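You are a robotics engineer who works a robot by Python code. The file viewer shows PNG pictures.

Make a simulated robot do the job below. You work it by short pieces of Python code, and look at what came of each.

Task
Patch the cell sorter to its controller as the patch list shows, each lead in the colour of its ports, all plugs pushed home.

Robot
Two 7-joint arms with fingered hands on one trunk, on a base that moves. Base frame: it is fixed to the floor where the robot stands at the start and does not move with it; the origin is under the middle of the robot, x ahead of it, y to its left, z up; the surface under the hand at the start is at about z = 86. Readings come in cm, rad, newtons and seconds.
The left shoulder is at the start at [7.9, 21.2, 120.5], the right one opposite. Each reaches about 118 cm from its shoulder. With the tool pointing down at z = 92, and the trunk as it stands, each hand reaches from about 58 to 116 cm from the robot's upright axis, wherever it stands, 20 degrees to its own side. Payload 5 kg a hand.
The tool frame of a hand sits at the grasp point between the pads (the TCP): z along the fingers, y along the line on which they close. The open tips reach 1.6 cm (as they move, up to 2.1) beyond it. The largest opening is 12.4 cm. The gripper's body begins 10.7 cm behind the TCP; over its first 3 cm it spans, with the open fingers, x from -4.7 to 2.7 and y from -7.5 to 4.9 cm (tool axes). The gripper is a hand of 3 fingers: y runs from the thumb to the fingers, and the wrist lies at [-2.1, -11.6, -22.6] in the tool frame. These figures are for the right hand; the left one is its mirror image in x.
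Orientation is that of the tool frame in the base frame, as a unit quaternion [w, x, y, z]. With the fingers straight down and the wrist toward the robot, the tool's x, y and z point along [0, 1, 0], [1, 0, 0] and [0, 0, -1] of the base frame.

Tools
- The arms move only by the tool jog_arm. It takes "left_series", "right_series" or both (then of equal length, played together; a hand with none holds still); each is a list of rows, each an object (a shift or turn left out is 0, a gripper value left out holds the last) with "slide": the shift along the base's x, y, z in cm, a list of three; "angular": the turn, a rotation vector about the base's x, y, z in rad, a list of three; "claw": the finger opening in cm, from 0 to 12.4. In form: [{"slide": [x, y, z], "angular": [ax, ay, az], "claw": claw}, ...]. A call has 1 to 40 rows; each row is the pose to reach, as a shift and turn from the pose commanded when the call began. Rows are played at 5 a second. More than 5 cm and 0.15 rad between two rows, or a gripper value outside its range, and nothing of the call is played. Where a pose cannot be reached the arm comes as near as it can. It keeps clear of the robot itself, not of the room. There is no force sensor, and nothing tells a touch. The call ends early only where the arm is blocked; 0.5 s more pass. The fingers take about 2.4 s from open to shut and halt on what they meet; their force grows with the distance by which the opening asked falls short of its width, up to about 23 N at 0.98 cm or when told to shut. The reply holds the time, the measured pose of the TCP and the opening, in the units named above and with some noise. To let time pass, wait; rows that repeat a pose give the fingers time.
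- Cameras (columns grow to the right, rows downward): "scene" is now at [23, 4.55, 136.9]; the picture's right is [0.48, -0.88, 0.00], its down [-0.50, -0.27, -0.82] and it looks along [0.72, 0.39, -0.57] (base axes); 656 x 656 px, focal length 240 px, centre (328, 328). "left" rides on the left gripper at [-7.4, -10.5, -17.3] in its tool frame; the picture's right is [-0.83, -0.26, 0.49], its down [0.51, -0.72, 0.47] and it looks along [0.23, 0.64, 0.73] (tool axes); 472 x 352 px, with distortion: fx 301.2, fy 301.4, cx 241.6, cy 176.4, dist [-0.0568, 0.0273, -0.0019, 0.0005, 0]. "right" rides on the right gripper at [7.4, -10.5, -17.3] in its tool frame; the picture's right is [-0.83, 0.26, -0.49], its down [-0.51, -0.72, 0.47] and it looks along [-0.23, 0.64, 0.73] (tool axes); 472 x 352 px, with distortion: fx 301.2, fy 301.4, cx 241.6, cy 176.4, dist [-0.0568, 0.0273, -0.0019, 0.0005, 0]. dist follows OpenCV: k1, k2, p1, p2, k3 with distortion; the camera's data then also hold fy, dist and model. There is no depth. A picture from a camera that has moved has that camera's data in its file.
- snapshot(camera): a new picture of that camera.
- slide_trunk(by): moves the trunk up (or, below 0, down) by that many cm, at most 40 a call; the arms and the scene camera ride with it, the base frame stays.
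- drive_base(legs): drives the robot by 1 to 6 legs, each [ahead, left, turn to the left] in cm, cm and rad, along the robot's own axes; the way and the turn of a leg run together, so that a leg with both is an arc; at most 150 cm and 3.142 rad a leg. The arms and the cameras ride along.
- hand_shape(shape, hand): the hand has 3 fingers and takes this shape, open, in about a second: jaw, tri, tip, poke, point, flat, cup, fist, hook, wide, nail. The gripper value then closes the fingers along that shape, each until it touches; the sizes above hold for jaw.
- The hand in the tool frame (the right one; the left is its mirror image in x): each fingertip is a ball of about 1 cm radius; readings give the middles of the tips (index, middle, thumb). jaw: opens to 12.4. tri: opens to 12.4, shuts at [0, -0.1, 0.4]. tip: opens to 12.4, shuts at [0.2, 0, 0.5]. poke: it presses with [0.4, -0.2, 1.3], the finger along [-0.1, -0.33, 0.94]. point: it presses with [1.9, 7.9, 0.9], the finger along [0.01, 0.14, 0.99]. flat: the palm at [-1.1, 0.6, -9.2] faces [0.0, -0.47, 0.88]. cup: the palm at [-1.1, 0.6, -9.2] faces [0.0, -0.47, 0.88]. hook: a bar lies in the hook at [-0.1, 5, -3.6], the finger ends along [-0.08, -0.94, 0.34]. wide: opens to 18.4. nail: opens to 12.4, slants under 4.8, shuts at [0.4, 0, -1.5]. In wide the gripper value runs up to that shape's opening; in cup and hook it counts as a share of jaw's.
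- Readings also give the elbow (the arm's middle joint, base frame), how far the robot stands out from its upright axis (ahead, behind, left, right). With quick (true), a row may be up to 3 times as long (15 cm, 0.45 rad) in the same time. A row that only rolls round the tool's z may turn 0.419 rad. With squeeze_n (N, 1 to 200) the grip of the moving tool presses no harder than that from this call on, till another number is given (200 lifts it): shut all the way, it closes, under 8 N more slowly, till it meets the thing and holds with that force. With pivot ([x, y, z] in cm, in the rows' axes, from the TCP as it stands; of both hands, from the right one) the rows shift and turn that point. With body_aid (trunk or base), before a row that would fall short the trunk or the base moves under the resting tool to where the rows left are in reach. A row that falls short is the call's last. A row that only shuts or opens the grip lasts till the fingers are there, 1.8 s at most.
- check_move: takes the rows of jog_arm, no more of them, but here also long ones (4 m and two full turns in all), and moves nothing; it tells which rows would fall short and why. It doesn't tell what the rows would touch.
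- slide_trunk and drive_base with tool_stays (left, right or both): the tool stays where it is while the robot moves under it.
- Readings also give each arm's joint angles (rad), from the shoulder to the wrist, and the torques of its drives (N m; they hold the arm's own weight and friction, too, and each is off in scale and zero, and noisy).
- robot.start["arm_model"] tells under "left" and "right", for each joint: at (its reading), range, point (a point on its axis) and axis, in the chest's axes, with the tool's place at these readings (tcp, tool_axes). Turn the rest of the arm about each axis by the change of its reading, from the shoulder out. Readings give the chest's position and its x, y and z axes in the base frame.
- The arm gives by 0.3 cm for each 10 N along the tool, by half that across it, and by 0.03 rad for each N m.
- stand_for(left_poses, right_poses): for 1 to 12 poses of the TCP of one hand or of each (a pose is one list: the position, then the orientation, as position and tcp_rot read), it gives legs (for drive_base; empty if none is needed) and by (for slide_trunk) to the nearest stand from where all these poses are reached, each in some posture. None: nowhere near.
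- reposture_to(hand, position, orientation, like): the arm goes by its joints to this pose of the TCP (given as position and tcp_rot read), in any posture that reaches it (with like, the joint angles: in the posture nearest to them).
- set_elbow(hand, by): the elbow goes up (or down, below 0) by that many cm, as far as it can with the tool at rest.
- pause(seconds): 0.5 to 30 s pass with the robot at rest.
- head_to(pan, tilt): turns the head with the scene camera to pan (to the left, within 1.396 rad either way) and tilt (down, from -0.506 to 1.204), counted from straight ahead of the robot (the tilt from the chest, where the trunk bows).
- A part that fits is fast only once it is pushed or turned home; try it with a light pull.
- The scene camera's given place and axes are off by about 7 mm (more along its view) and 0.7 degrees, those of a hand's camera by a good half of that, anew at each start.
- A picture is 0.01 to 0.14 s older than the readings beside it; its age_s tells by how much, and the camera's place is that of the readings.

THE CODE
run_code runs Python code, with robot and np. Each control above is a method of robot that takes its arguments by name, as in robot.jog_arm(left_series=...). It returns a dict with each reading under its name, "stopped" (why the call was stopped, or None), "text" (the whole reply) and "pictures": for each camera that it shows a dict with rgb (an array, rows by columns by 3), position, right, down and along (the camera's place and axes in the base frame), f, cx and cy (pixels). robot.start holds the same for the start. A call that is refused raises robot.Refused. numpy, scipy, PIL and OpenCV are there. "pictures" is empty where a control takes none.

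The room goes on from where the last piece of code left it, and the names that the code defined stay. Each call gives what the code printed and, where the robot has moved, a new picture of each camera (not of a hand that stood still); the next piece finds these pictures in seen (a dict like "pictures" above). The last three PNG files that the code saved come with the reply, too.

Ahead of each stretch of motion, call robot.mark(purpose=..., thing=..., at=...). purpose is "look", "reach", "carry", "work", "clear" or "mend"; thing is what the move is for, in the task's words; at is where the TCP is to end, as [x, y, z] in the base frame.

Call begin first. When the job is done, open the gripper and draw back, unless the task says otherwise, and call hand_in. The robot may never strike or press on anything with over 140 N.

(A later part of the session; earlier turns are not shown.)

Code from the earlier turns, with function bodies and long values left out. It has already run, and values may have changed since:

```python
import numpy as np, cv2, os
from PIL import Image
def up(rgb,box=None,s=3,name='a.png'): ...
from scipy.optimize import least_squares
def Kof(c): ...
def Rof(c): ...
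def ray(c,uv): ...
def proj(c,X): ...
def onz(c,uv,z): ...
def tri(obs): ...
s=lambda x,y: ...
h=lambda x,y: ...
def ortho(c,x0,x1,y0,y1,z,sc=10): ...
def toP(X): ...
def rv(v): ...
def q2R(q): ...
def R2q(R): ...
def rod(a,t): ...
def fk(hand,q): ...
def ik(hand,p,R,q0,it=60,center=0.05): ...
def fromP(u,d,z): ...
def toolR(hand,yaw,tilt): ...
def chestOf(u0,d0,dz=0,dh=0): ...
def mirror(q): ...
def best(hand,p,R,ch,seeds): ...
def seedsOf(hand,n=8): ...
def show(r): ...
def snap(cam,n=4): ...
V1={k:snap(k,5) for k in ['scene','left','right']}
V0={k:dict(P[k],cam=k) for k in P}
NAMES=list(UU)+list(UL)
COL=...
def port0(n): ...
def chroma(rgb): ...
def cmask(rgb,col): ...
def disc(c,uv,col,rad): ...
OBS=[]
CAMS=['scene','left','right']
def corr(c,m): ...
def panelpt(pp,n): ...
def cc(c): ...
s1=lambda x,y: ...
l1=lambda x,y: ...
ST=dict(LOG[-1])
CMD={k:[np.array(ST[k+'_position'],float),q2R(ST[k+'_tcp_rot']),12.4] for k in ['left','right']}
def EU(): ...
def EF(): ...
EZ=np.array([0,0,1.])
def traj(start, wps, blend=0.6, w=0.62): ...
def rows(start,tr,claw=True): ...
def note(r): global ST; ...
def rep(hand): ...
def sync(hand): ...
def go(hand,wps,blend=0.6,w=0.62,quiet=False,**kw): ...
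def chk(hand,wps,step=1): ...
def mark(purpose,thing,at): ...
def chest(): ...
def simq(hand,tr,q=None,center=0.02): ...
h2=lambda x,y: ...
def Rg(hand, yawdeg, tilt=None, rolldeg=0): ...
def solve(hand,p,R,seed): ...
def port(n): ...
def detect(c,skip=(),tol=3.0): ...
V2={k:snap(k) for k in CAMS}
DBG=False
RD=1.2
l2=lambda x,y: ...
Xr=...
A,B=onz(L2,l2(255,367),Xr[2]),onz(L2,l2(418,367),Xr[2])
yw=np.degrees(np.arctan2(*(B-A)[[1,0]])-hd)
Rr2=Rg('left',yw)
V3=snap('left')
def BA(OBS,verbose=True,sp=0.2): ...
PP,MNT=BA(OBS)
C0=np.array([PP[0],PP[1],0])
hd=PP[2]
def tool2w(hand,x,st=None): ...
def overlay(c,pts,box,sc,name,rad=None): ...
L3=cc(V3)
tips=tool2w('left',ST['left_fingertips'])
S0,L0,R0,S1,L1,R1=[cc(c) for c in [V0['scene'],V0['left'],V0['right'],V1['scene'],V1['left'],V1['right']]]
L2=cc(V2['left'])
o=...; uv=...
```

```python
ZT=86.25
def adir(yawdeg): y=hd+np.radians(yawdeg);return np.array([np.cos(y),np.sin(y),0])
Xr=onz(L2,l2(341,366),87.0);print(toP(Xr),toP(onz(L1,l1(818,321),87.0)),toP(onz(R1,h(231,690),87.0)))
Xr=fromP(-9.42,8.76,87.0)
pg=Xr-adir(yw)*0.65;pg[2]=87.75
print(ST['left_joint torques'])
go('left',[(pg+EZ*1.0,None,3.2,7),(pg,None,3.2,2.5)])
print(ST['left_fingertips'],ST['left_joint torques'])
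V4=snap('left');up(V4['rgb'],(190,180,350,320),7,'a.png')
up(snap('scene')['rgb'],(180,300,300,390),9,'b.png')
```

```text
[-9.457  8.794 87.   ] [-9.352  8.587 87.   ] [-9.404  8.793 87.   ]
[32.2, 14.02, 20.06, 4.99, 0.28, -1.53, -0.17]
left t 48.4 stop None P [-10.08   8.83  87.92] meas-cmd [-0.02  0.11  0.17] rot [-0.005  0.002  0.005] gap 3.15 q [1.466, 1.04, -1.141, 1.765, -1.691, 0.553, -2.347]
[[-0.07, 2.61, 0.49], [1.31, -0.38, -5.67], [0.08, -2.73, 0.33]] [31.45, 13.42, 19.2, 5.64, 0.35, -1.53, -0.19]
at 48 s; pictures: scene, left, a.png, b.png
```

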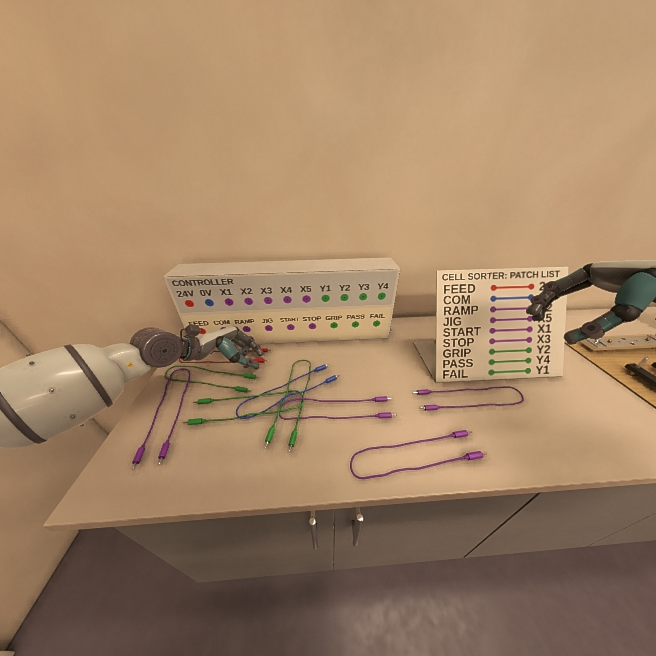

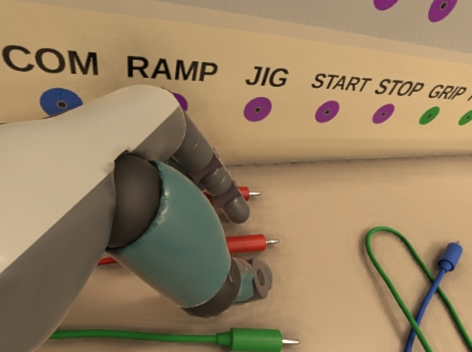

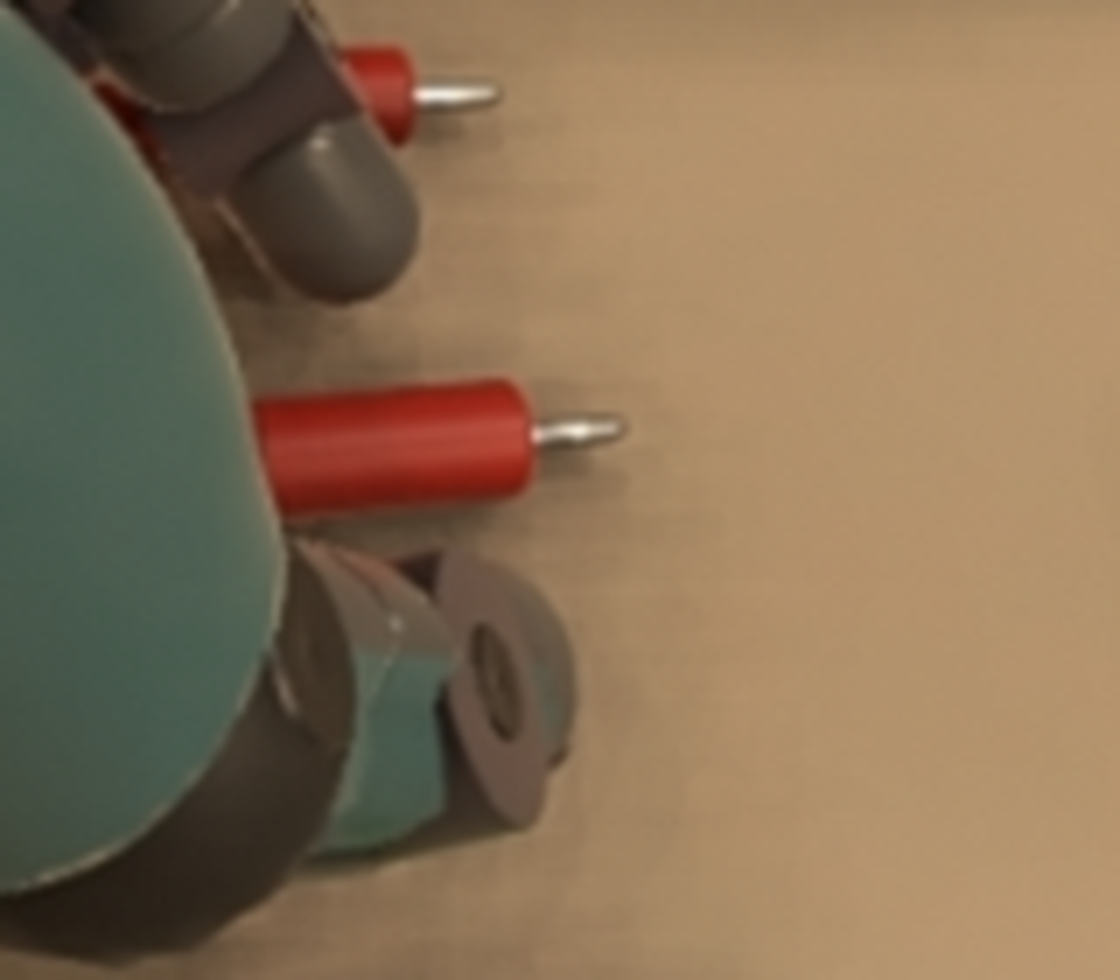

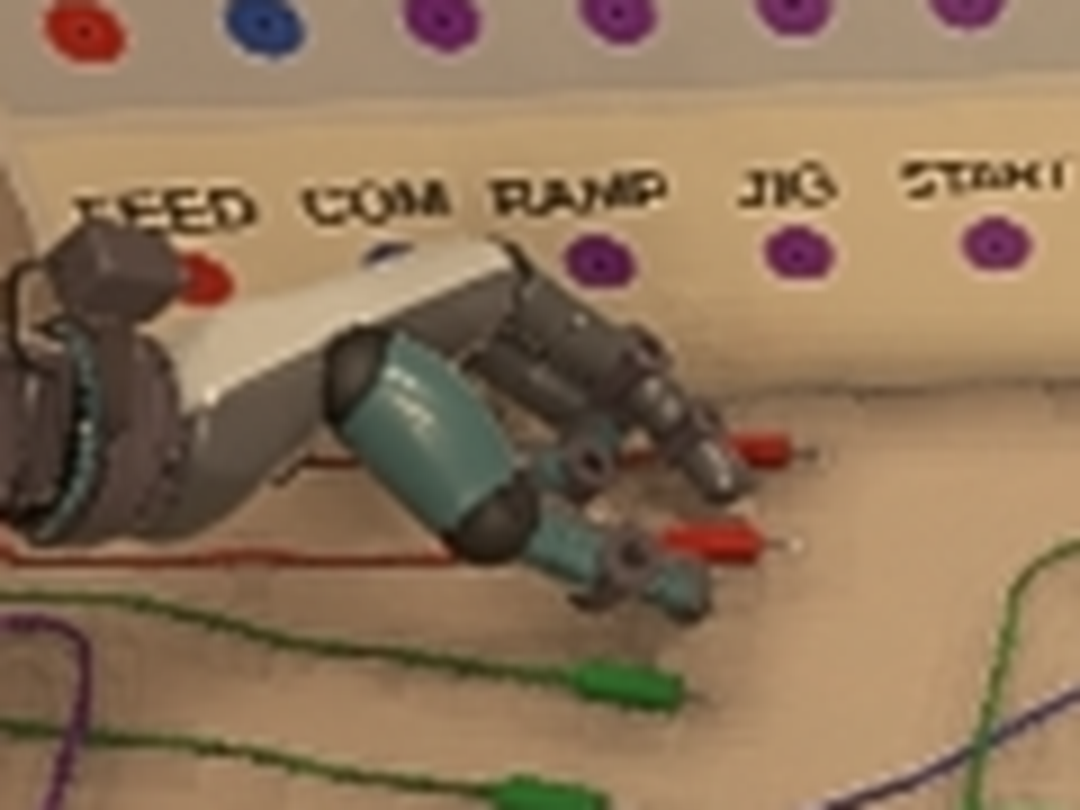

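```python
o=detect(V4);print(list(o));OBS.append((V4,o))
L4=cc(V4);l4=lambda x,y:(190+x/7-0.5,180+y/7-0.5)
for uv in [(260,457),(515,437),(627,428)]: print(toP(onz(L4,l4(*uv),86.85)))
t0=np.array(ST['left_fingertips'])
for i in range(3):
    go('left',[(CMD['left'][0]-EZ*0.2,None,3.2,2)],blend=0.1)
    d=np.array(ST['left_fingertips'])-t0;print(ST['left_fingertips'],ST['left_joint torques'])
    if np.abs(d[[0,2]]).max()>0.025: break
V5=snap('left');up(V5['rgb'],(190,180,350,320),7,'a.png')
```

```text
['JIG', 'START', 'STOP', 'GRIP']
[-10.849   8.581  86.85 ]
[-8.     8.812 86.85 ]
[-6.667  8.922 86.85 ]
left t 48.9 stop None P [-10.05   8.68  87.73] meas-cmd [ 0.02 -0.05  0.18] rot [-0.005  0.002  0.005] gap 3.15 q [1.464, 1.037, -1.143, 1.759, -1.689, 0.552, -2.353]
[[-0.07, 2.61, 0.49], [1.31, -0.38, -5.67], [0.08, -2.73, 0.33]] [31.72, 14.71, 18.93, 4.84, 0.29, -1.12, -0.27]
left t 49.4 stop None P [-10.19   8.8   87.56] meas-cmd [-0.12  0.07  0.21] rot [-0.006  0.006  0.005] gap 3.16 q [1.464, 1.037, -1.141, 1.758, -1.686, 0.552, -2.354]
[[-0.07, 2.61, 0.49], [1.31, -0.38, -5.67], [-0.12, -2.74, 0.36]] [29.22, 15.47, 17.18, 5.11, 0.19, -0.89, -0.43]
at 49 s; pictures: scene, a.png
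```

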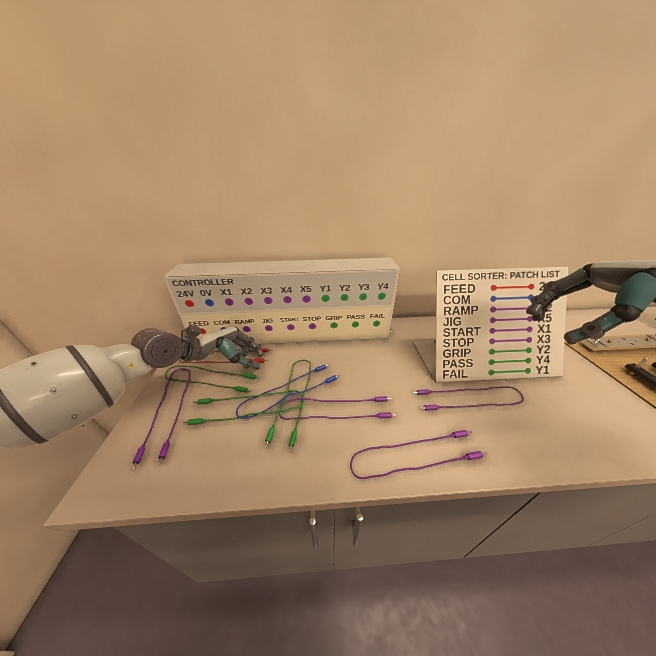

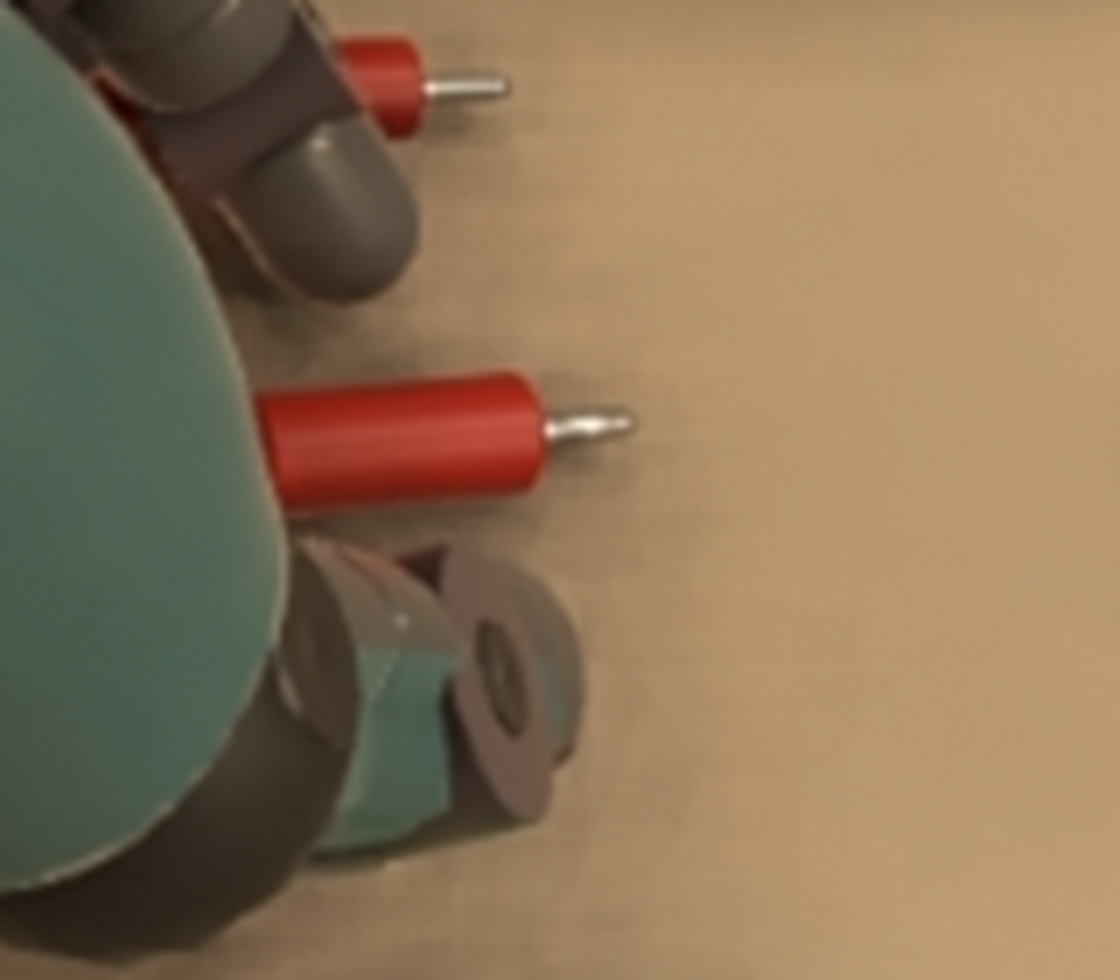

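```python
go('left',[(CMD['left'][0]+EZ*0.07,None,0,2,0.5)],blend=0.1,squeeze_n=14)
print(ST['left_fingertips'],ST['left_joint torques'])
V6=snap('left');up(V6['rgb'],(190,180,350,320),7,'a.png');ST6=dict(ST)
```

```text
left t 51.3 stop None P [-10.19   8.7   87.5 ] meas-cmd [-0.12 -0.03  0.08] rot [-0.005  0.004  0.007] gap 1.51 q [1.463, 1.038, -1.141, 1.759, -1.689, 0.55, -2.353]
[[-0.25, 1.22, 0.32], [1.21, -0.37, -7.1], [-0.22, -1.23, 0.17]] [31.14, 14.12, 18.63, 5.42, 0.16, -1.2, -0.23]
at 51 s; pictures: scene, left, a.png
```

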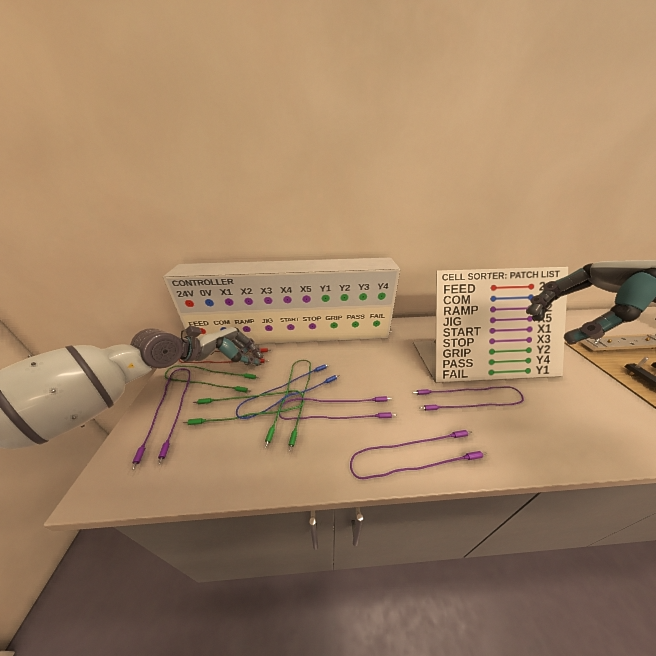

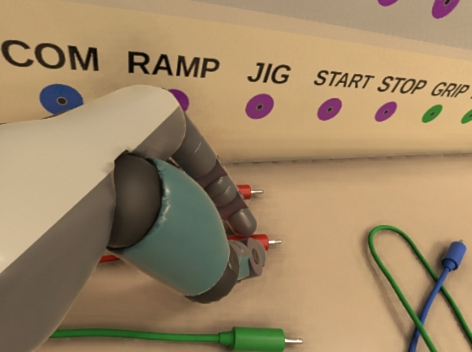

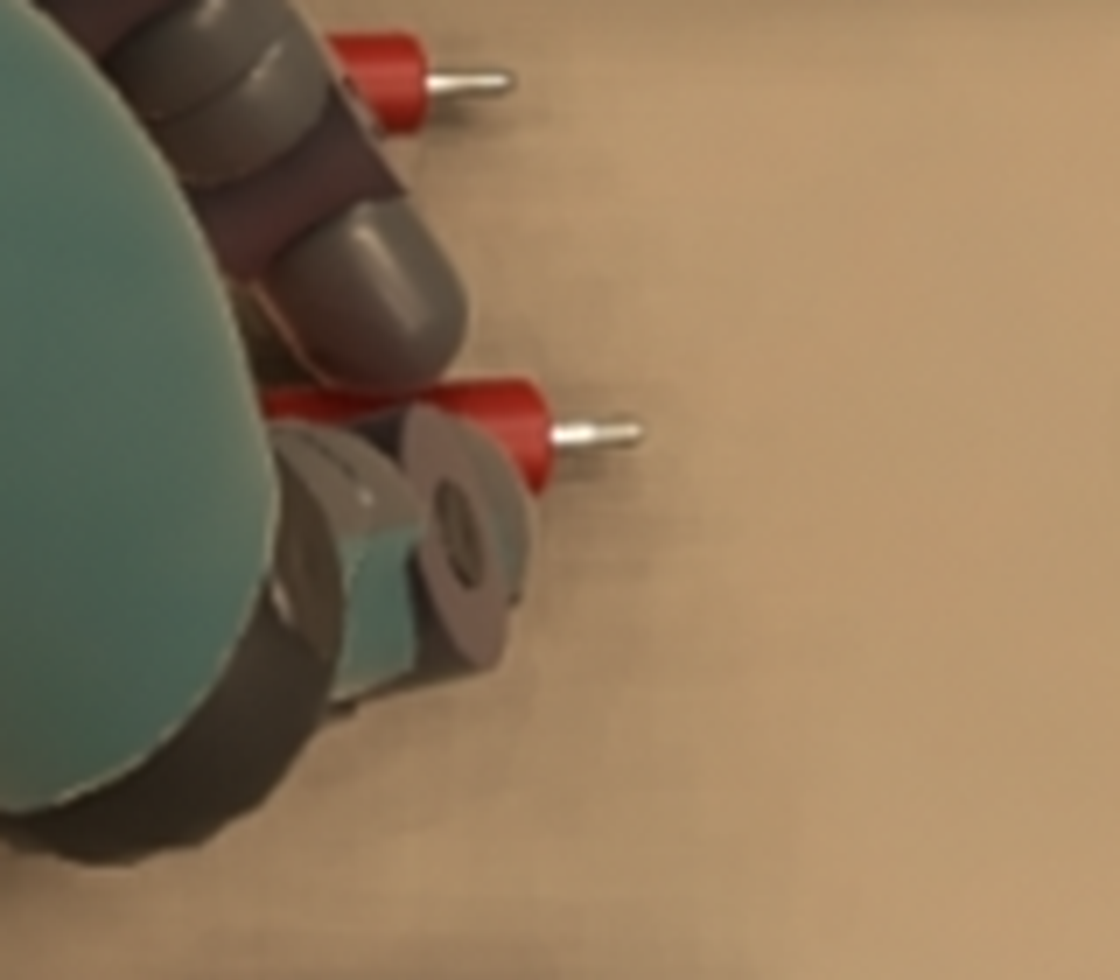

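```python
mark('carry','red lead, first plug to FEED',port('FEED')-EF()*2.2)
go('left',[(CMD['left'][0]+EZ*2.5,None,0,4)])
print(ST['left_fingertips'],ST['left_joint torques'])
V7=snap('left');up(V7['rgb'],(190,180,350,320),7,'a.png');ST7=dict(ST)
up(snap('scene')['rgb'],(180,300,300,390),9,'b.png')
```

```text
left t 53.3 stop None P [-10.03   8.79  89.84] meas-cmd [ 0.04  0.06 -0.08] rot [-0.002  0.003  0.006] gap 0.01 q [1.487, 1.047, -1.127, 1.78, -1.691, 0.583, -2.327]
[[-0.36, 0.75, 0.45], [1.18, -0.43, -5.97], [0.0, -0.79, 0.28]] [31.77, 14.39, 19.53, 5.63, 0.45, -1.5, -0.22]
at 53 s; pictures: scene, left, a.png, b.png
```

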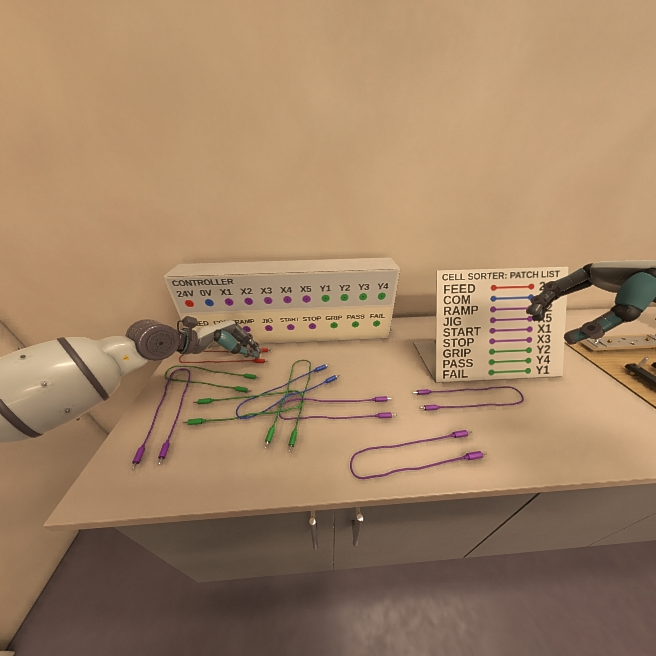

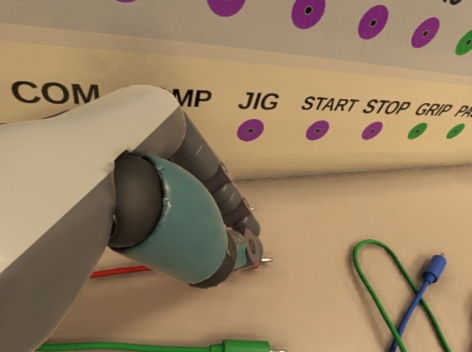

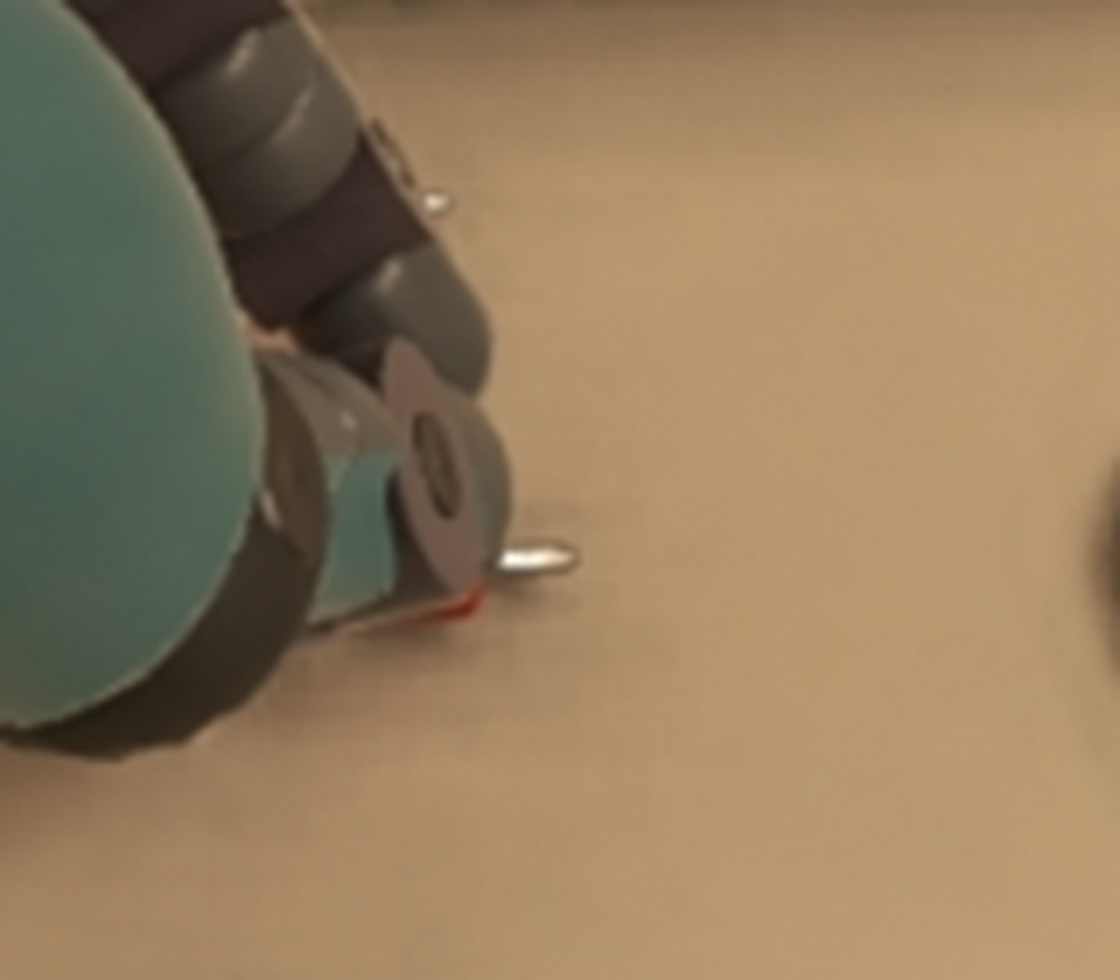

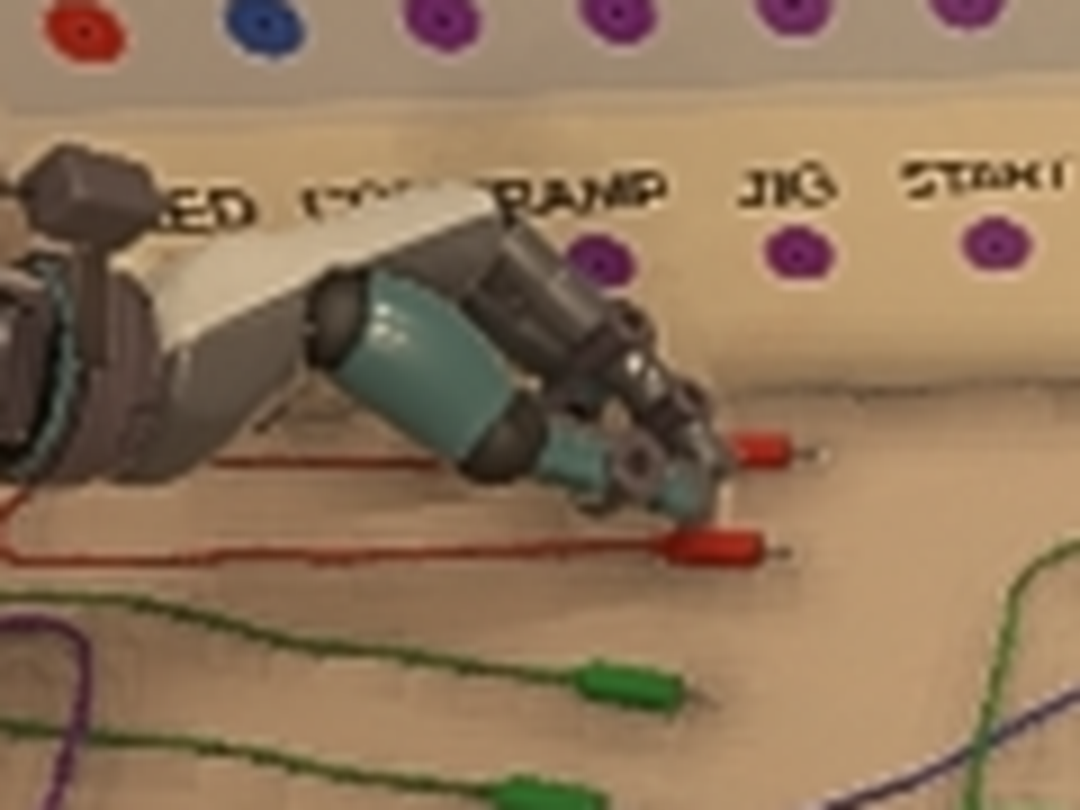

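```python
mark('mend','red lead, grip again with the nails',pg)
r=robot.hand_shape(shape='nail',hand='left');note(r);print(r['left_fingertips'],r['left_finger_gap']);CMD['left'][2]=12.4
go('left',[(None,None,2.4,2,0.1)],blend=0.02)
print(ST['left_fingertips'],ST['left_joint torques'])
V8=snap('left');up(V8['rgb'],(170,150,330,320),6,'a.png')
up(snap('scene',8)['rgb'],(180,300,300,390),9,'b.png')
```

```text
[[-0.12, 6.38, 0.46], [1.18, -0.48, -5.67], [-0.01, -6.83, 0.38]] 11.28
left t 56.9 stop None P [-10.03   8.79  89.82] meas-cmd [ 0.04  0.06 -0.1 ] rot [-0.004  0.001  0.005] gap 2.53 q [1.485, 1.047, -1.127, 1.78, -1.691, 0.583, -2.327]
[[-0.42, 2.21, -1.44], [1.29, -0.48, -5.64], [-0.3, -2.3, -1.73]] [31.89, 14.0, 19.44, 5.12, 0.31, -1.45, -0.18]
at 57 s; pictures: scene, left, a.png, b.png
```

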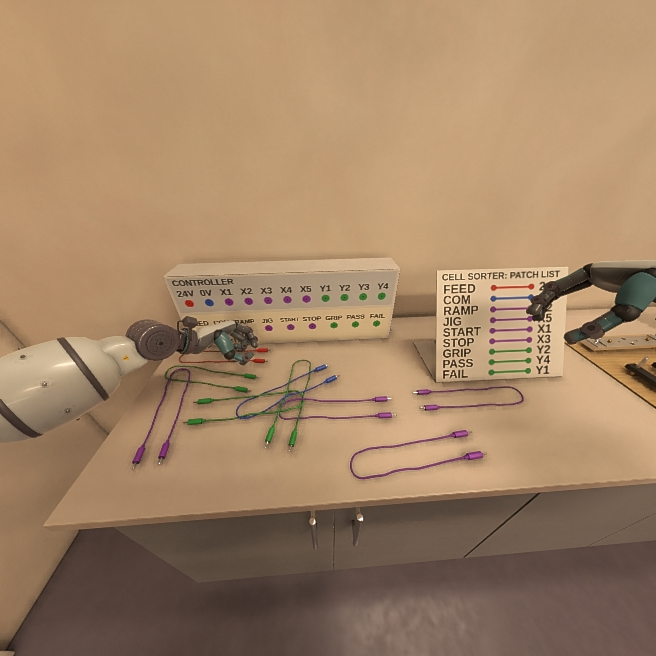

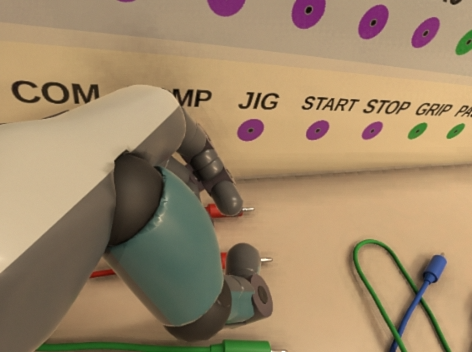

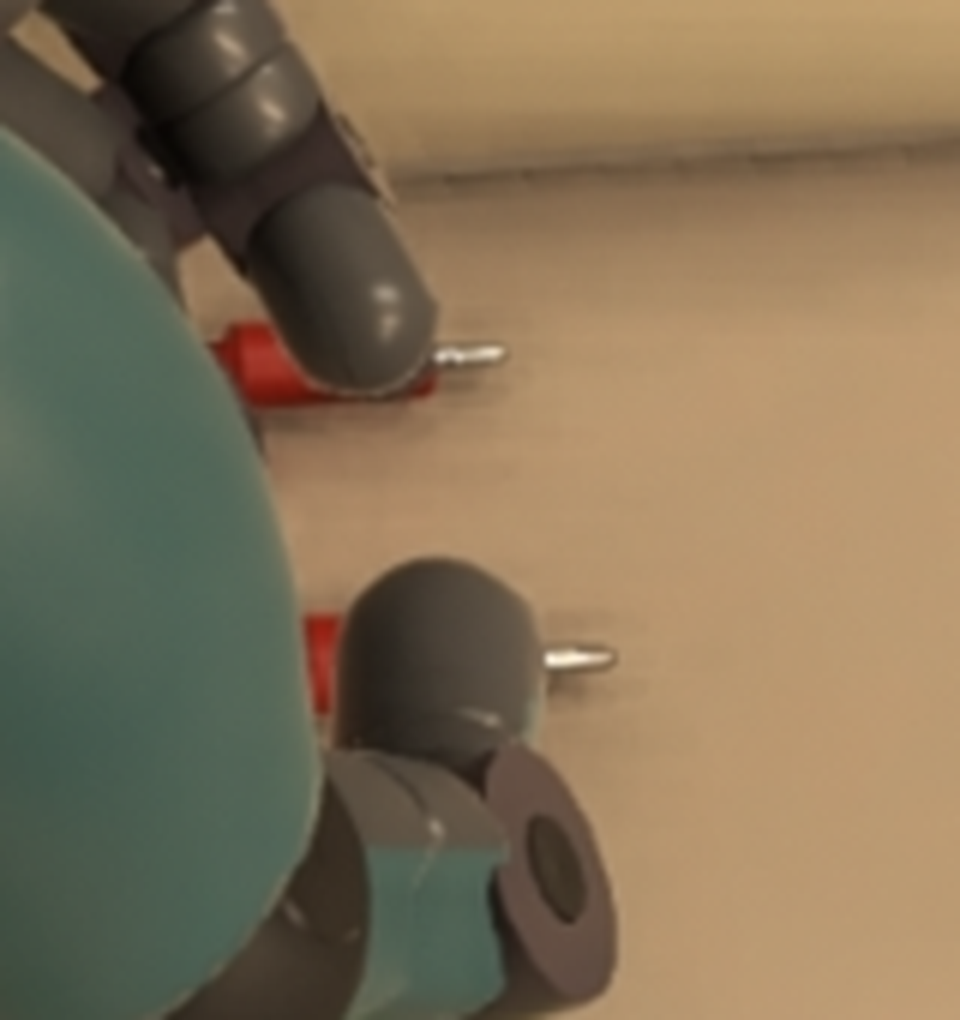

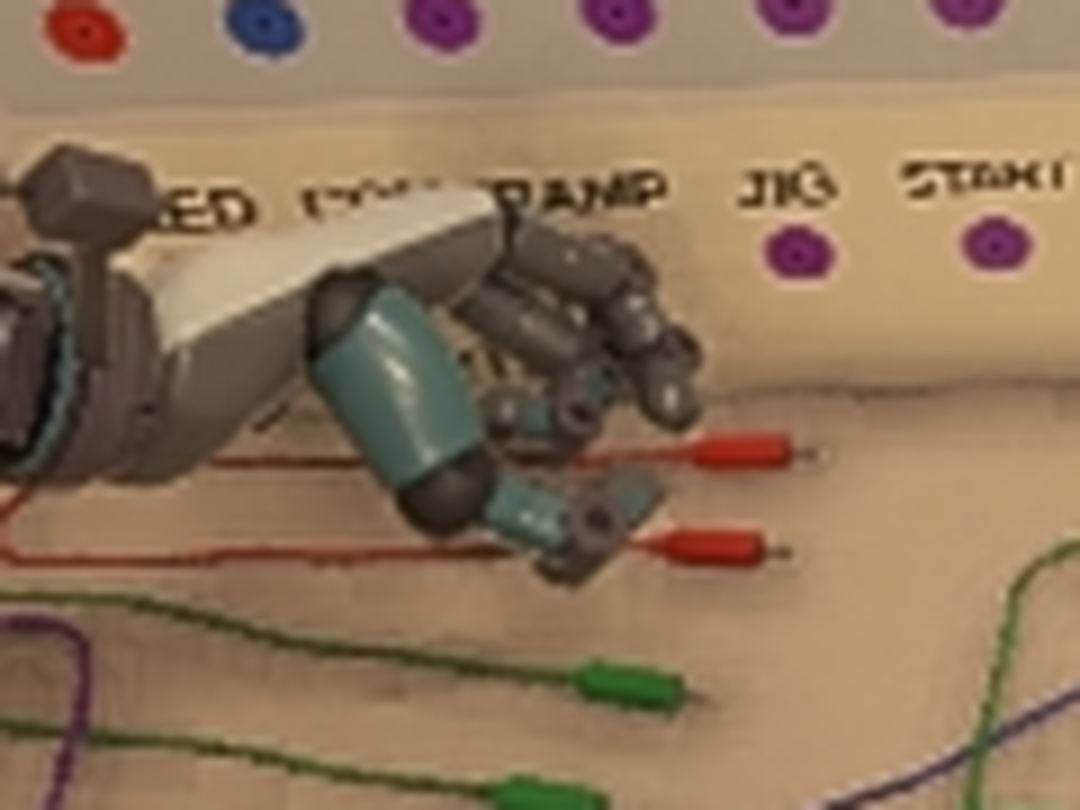

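```python
L8=cc(V8);l8=lambda x,y:(170+x/6-0.5,150+y/6-0.5)
A,B=onz(L8,l8(320,664),86.85),onz(L8,l8(617,657),86.85);print(toP(A),toP(B))
yw=np.degrees(np.arctan2(*(B-A)[[1,0]])-hd);print(yw)
yw=-93.5
PC={'left':np.array([-0.36,-0.04,-1.58]),'right':np.array([0.36,-0.04,-1.58])}
Rn=Rg('left',yw,38)
pin=B-adir(yw)*(1.4+1.9);pin[2]=ZT+1.15
pg=pin-Rn@PC['left'];print(toP(pg))
go('left',[(pg+EZ*1.0,Rn,2.4,5),(pg,None,2.4,2)],squeeze_n=5)
t0=np.array([[-0.42,2.21,-1.44],[1.29,-0.48,-5.64],[-0.3,-2.3,-1.73]])
print(np.array(ST['left_fingertips'])-t0)
for i in range(5):
    d=np.array(ST['left_fingertips'])-t0
    if np.abs(d[0]).max()>0.025 or np.abs(d[2]).max()>0.15: break
    go('left',[(CMD['left'][0]-EZ*0.15,None,2.4,2)],blend=0.1)
    print((np.array(ST['left_fingertips'])-t0).tolist(),ST['left_joint torques'])
V9=snap('left');up(V9['rgb'],(170,150,330,320),6,'a.png')
up(snap('scene',8)['rgb'],(180,300,300,390),9,'b.png')
```

```text
[-10.659   8.519  86.85 ] [-6.595  9.17  86.85 ]
-99.09528490446804
[-9.199  8.971 85.933]
left t 59.1 stop None P [-9.12  9.01 85.97] meas-cmd [0.07 0.04 0.04] rot [-0.003  0.003  0.002] gap 2.47 q [1.487, 1.012, -1.166, 1.784, -1.871, 0.628, -2.253]
[[-0.09  0.02  0.13]
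 [ 0.    0.    0.  ]
 [ 0.    0.    0.  ]]
at 59 s; pictures: scene, left, a.png, b.png
```

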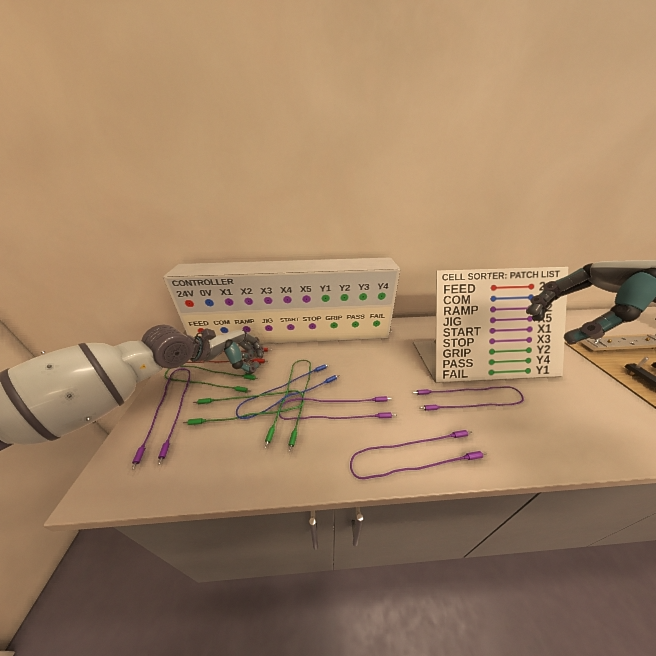

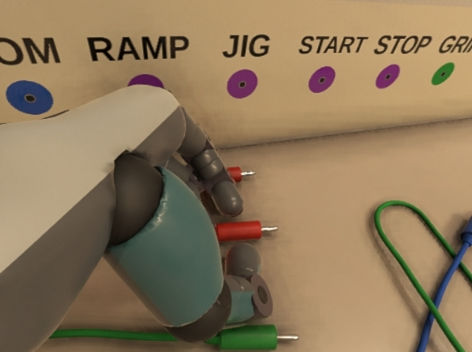

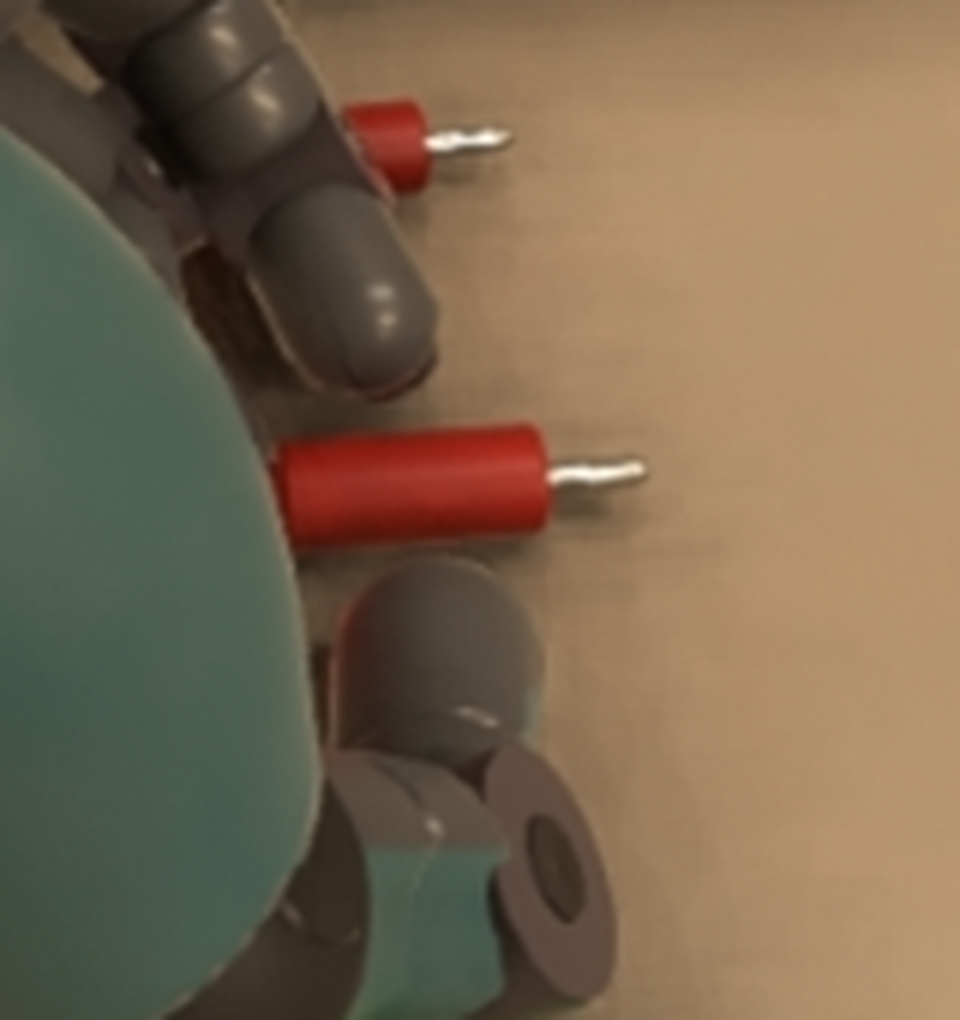

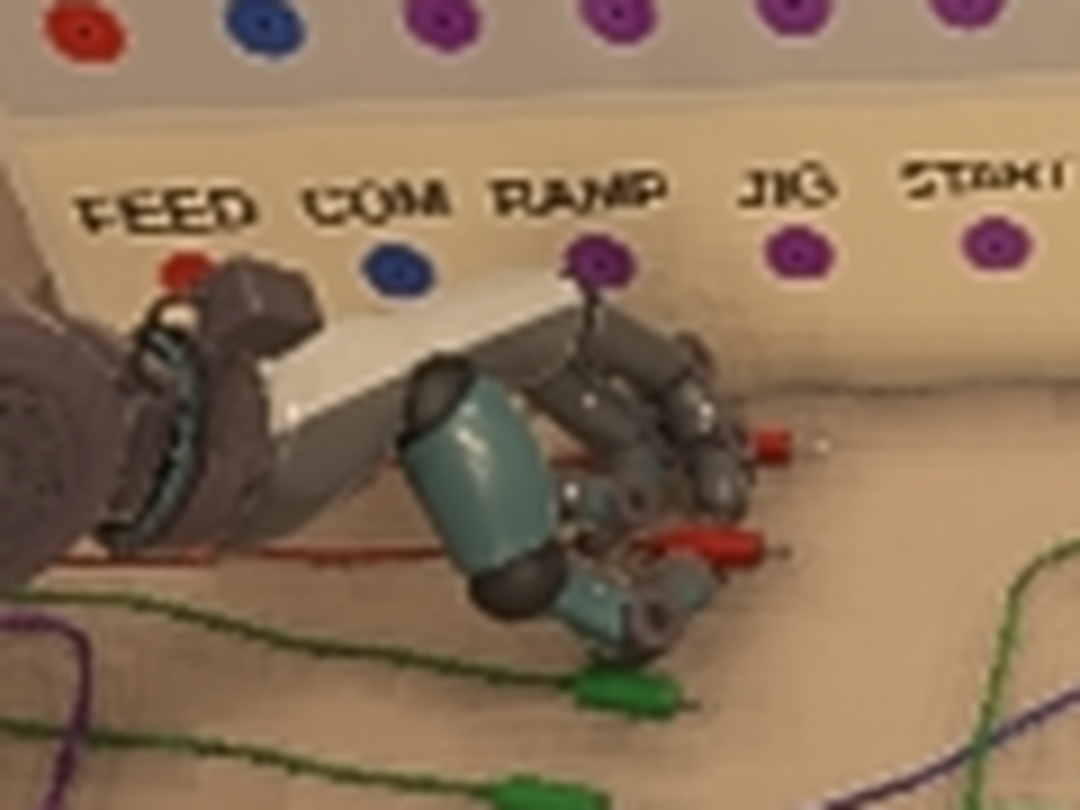

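```python
for i in range(4):
    go('left',[(CMD['left'][0]-EZ*0.15,None,2.4,2)],blend=0.1)
    d=np.array(ST['left_fingertips'])-t0;print(d.round(2).tolist(),ST['left_joint torques'])
    if np.abs(d[2]).max()>0.04: break
V9=snap('left');up(V9['rgb'],(170,150,330,320),6,'a.png')
```

```text
left t 59.8 stop None P [-9.11  9.03 85.62] meas-cmd [ 0.09  0.06 -0.16] rot [-0.003  0.003  0.002] gap 2.47 q [1.484, 1.011, -1.168, 1.782, -1.871, 0.627, -2.253]
[[-0.09, 0.02, 0.13], [0.0, 0.0, 0.0], [0.0, 0.0, 0.0]] [32.95, 14.06, 19.72, 5.87, 0.2, -1.32, -0.11]
left t 60.3 stop None P [-9.11  9.04 85.58] meas-cmd [ 0.09  0.07 -0.05] rot [-0.003  0.     0.003] gap 2.46 q [1.484, 1.011, -1.168, 1.782, -1.871, 0.625, -2.255]
[[-0.09, 0.02, 0.13], [0.0, 0.0, 0.0], [0.0, 0.0, 0.0]] [32.48, 13.94, 18.69, 5.38, 0.26, -1.12, -0.37]
left t 60.8 stop None P [-9.27  9.04 85.64] meas-cmd [-0.07  0.07  0.16] rot [-0.003  0.003  0.002] gap 2.47 q [1.482, 1.011, -1.168, 1.78, -1.871, 0.625, -2.257]
[[-0.09, 0.02, 0.13], [0.0, 0.0, 0.0], [0.0, 0.0, 0.0]] [30.95, 12.92, 17.14, 4.63, 0.12, -0.8, -0.35]
left t 61.1 stop None P [-9.31  9.04 85.65] meas-cmd [-0.11  0.07  0.32] rot [-0.005  0.002  0.004] gap 2.5 q [1.482, 1.011, -1.168, 1.78, -1.868, 0.627, -2.258]
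[[-0.09, 0.02, 0.13], [0.0, 0.0, 0.0], [-0.01, -0.04, 0.13]] [28.57, 13.61, 16.36, 4.22, -0.13, -0.66, -0.44]
at 61 s; pictures: scene, a.png
```

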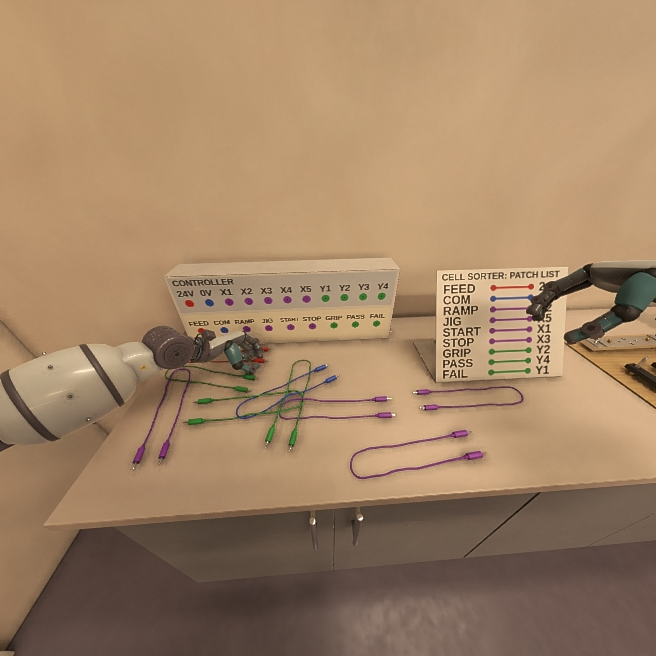

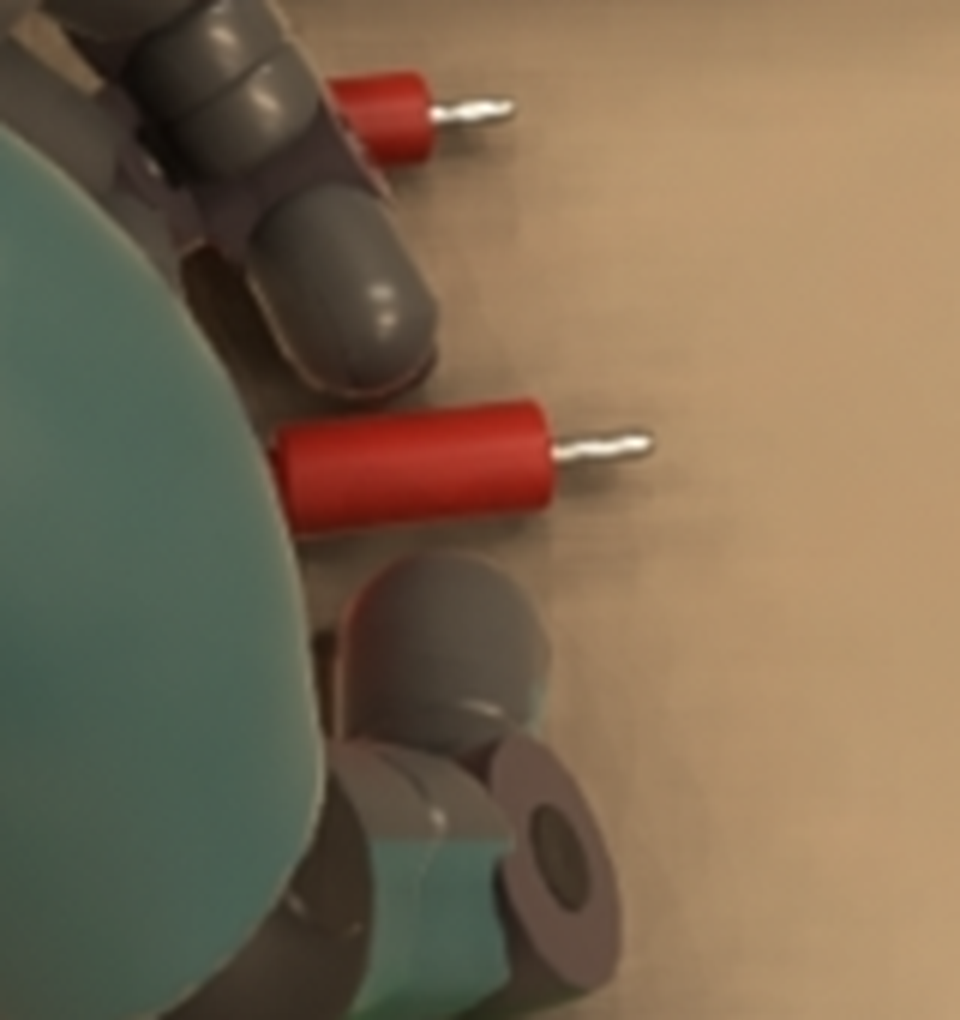

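```python
go('left',[(CMD['left'][0]+EZ*0.1,None,0,2,0.1)],blend=0.02,squeeze_n=5)
print(ST['left_fingertips'],ST['left_joint torques'])
V10=snap('left');up(V10['rgb'],(170,150,330,320),6,'a.png');ST10=dict(ST)
```

```text
left t 62.1 stop None P [-9.3   9.08 85.62] meas-cmd [-0.1   0.1   0.19] rot [-0.003  0.003  0.002] gap 1.69 q [1.482, 1.011, -1.168, 1.78, -1.869, 0.627, -2.257]
[[-0.46, 1.62, -1.32], [1.29, -0.48, -5.64], [-0.34, -1.9, -1.69]] [29.56, 13.59, 16.95, 4.5, -0.29, -0.8, -0.29]
at 62 s; pictures: scene, left, a.png
```

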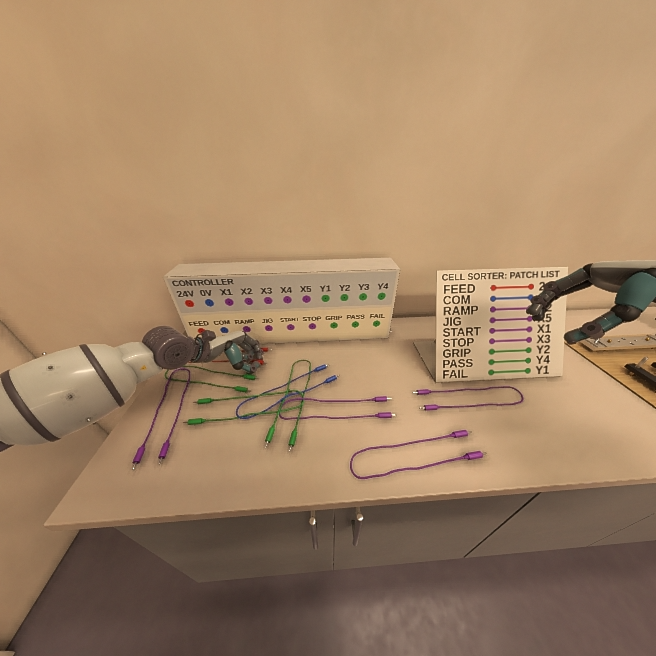

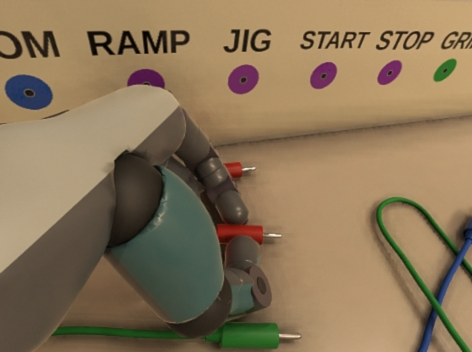

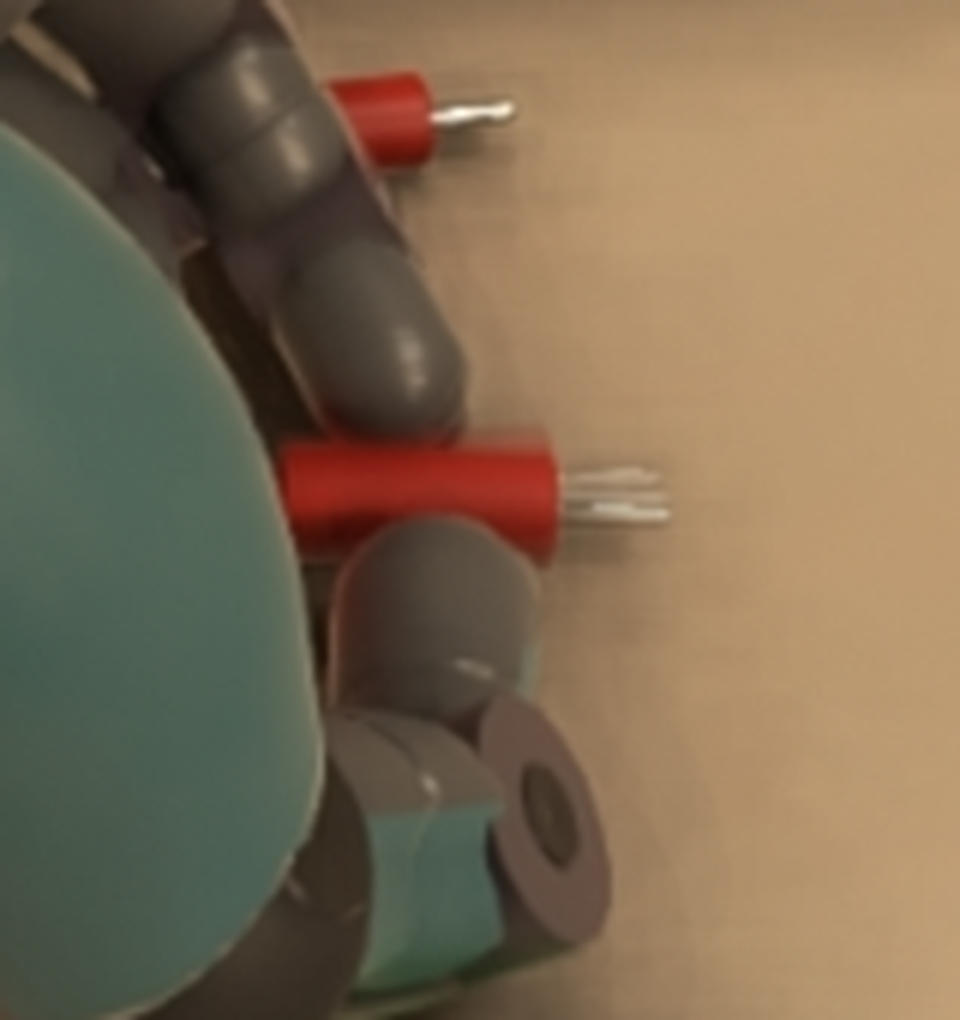

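```python
V10=snap('left');up(V10['rgb'],(170,150,330,320),6,'a.png')
mark('carry','red lead, first plug to FEED',port('FEED')-EF()*2.2)
go('left',[(CMD['left'][0]+EZ*2.6,None,0,4)],blend=0.4)
print(ST['left_fingertips'],ST['left_joint torques'])
V11=snap('left');up(V11['rgb'],(170,150,330,320),6,'b.png')
up(snap('scene',8)['rgb'],(180,300,300,390),9,'c.png')
```

```text
left t 64.0 stop None P [-9.33  8.96 87.99] meas-cmd [-0.13 -0.01 -0.04] rot [-0.003  0.     0.003] gap 0.6 q [1.529, 1.025, -1.178, 1.803, -1.854, 0.651, -2.238]
[[-0.59, 1.02, -1.45], [1.25, -0.47, -6.48], [-0.37, -1.61, -1.71]] [33.16, 13.39, 20.26, 5.18, 0.29, -1.38, -0.28]
at 64 s; pictures: scene, left, a.png, b.png, c.png
```

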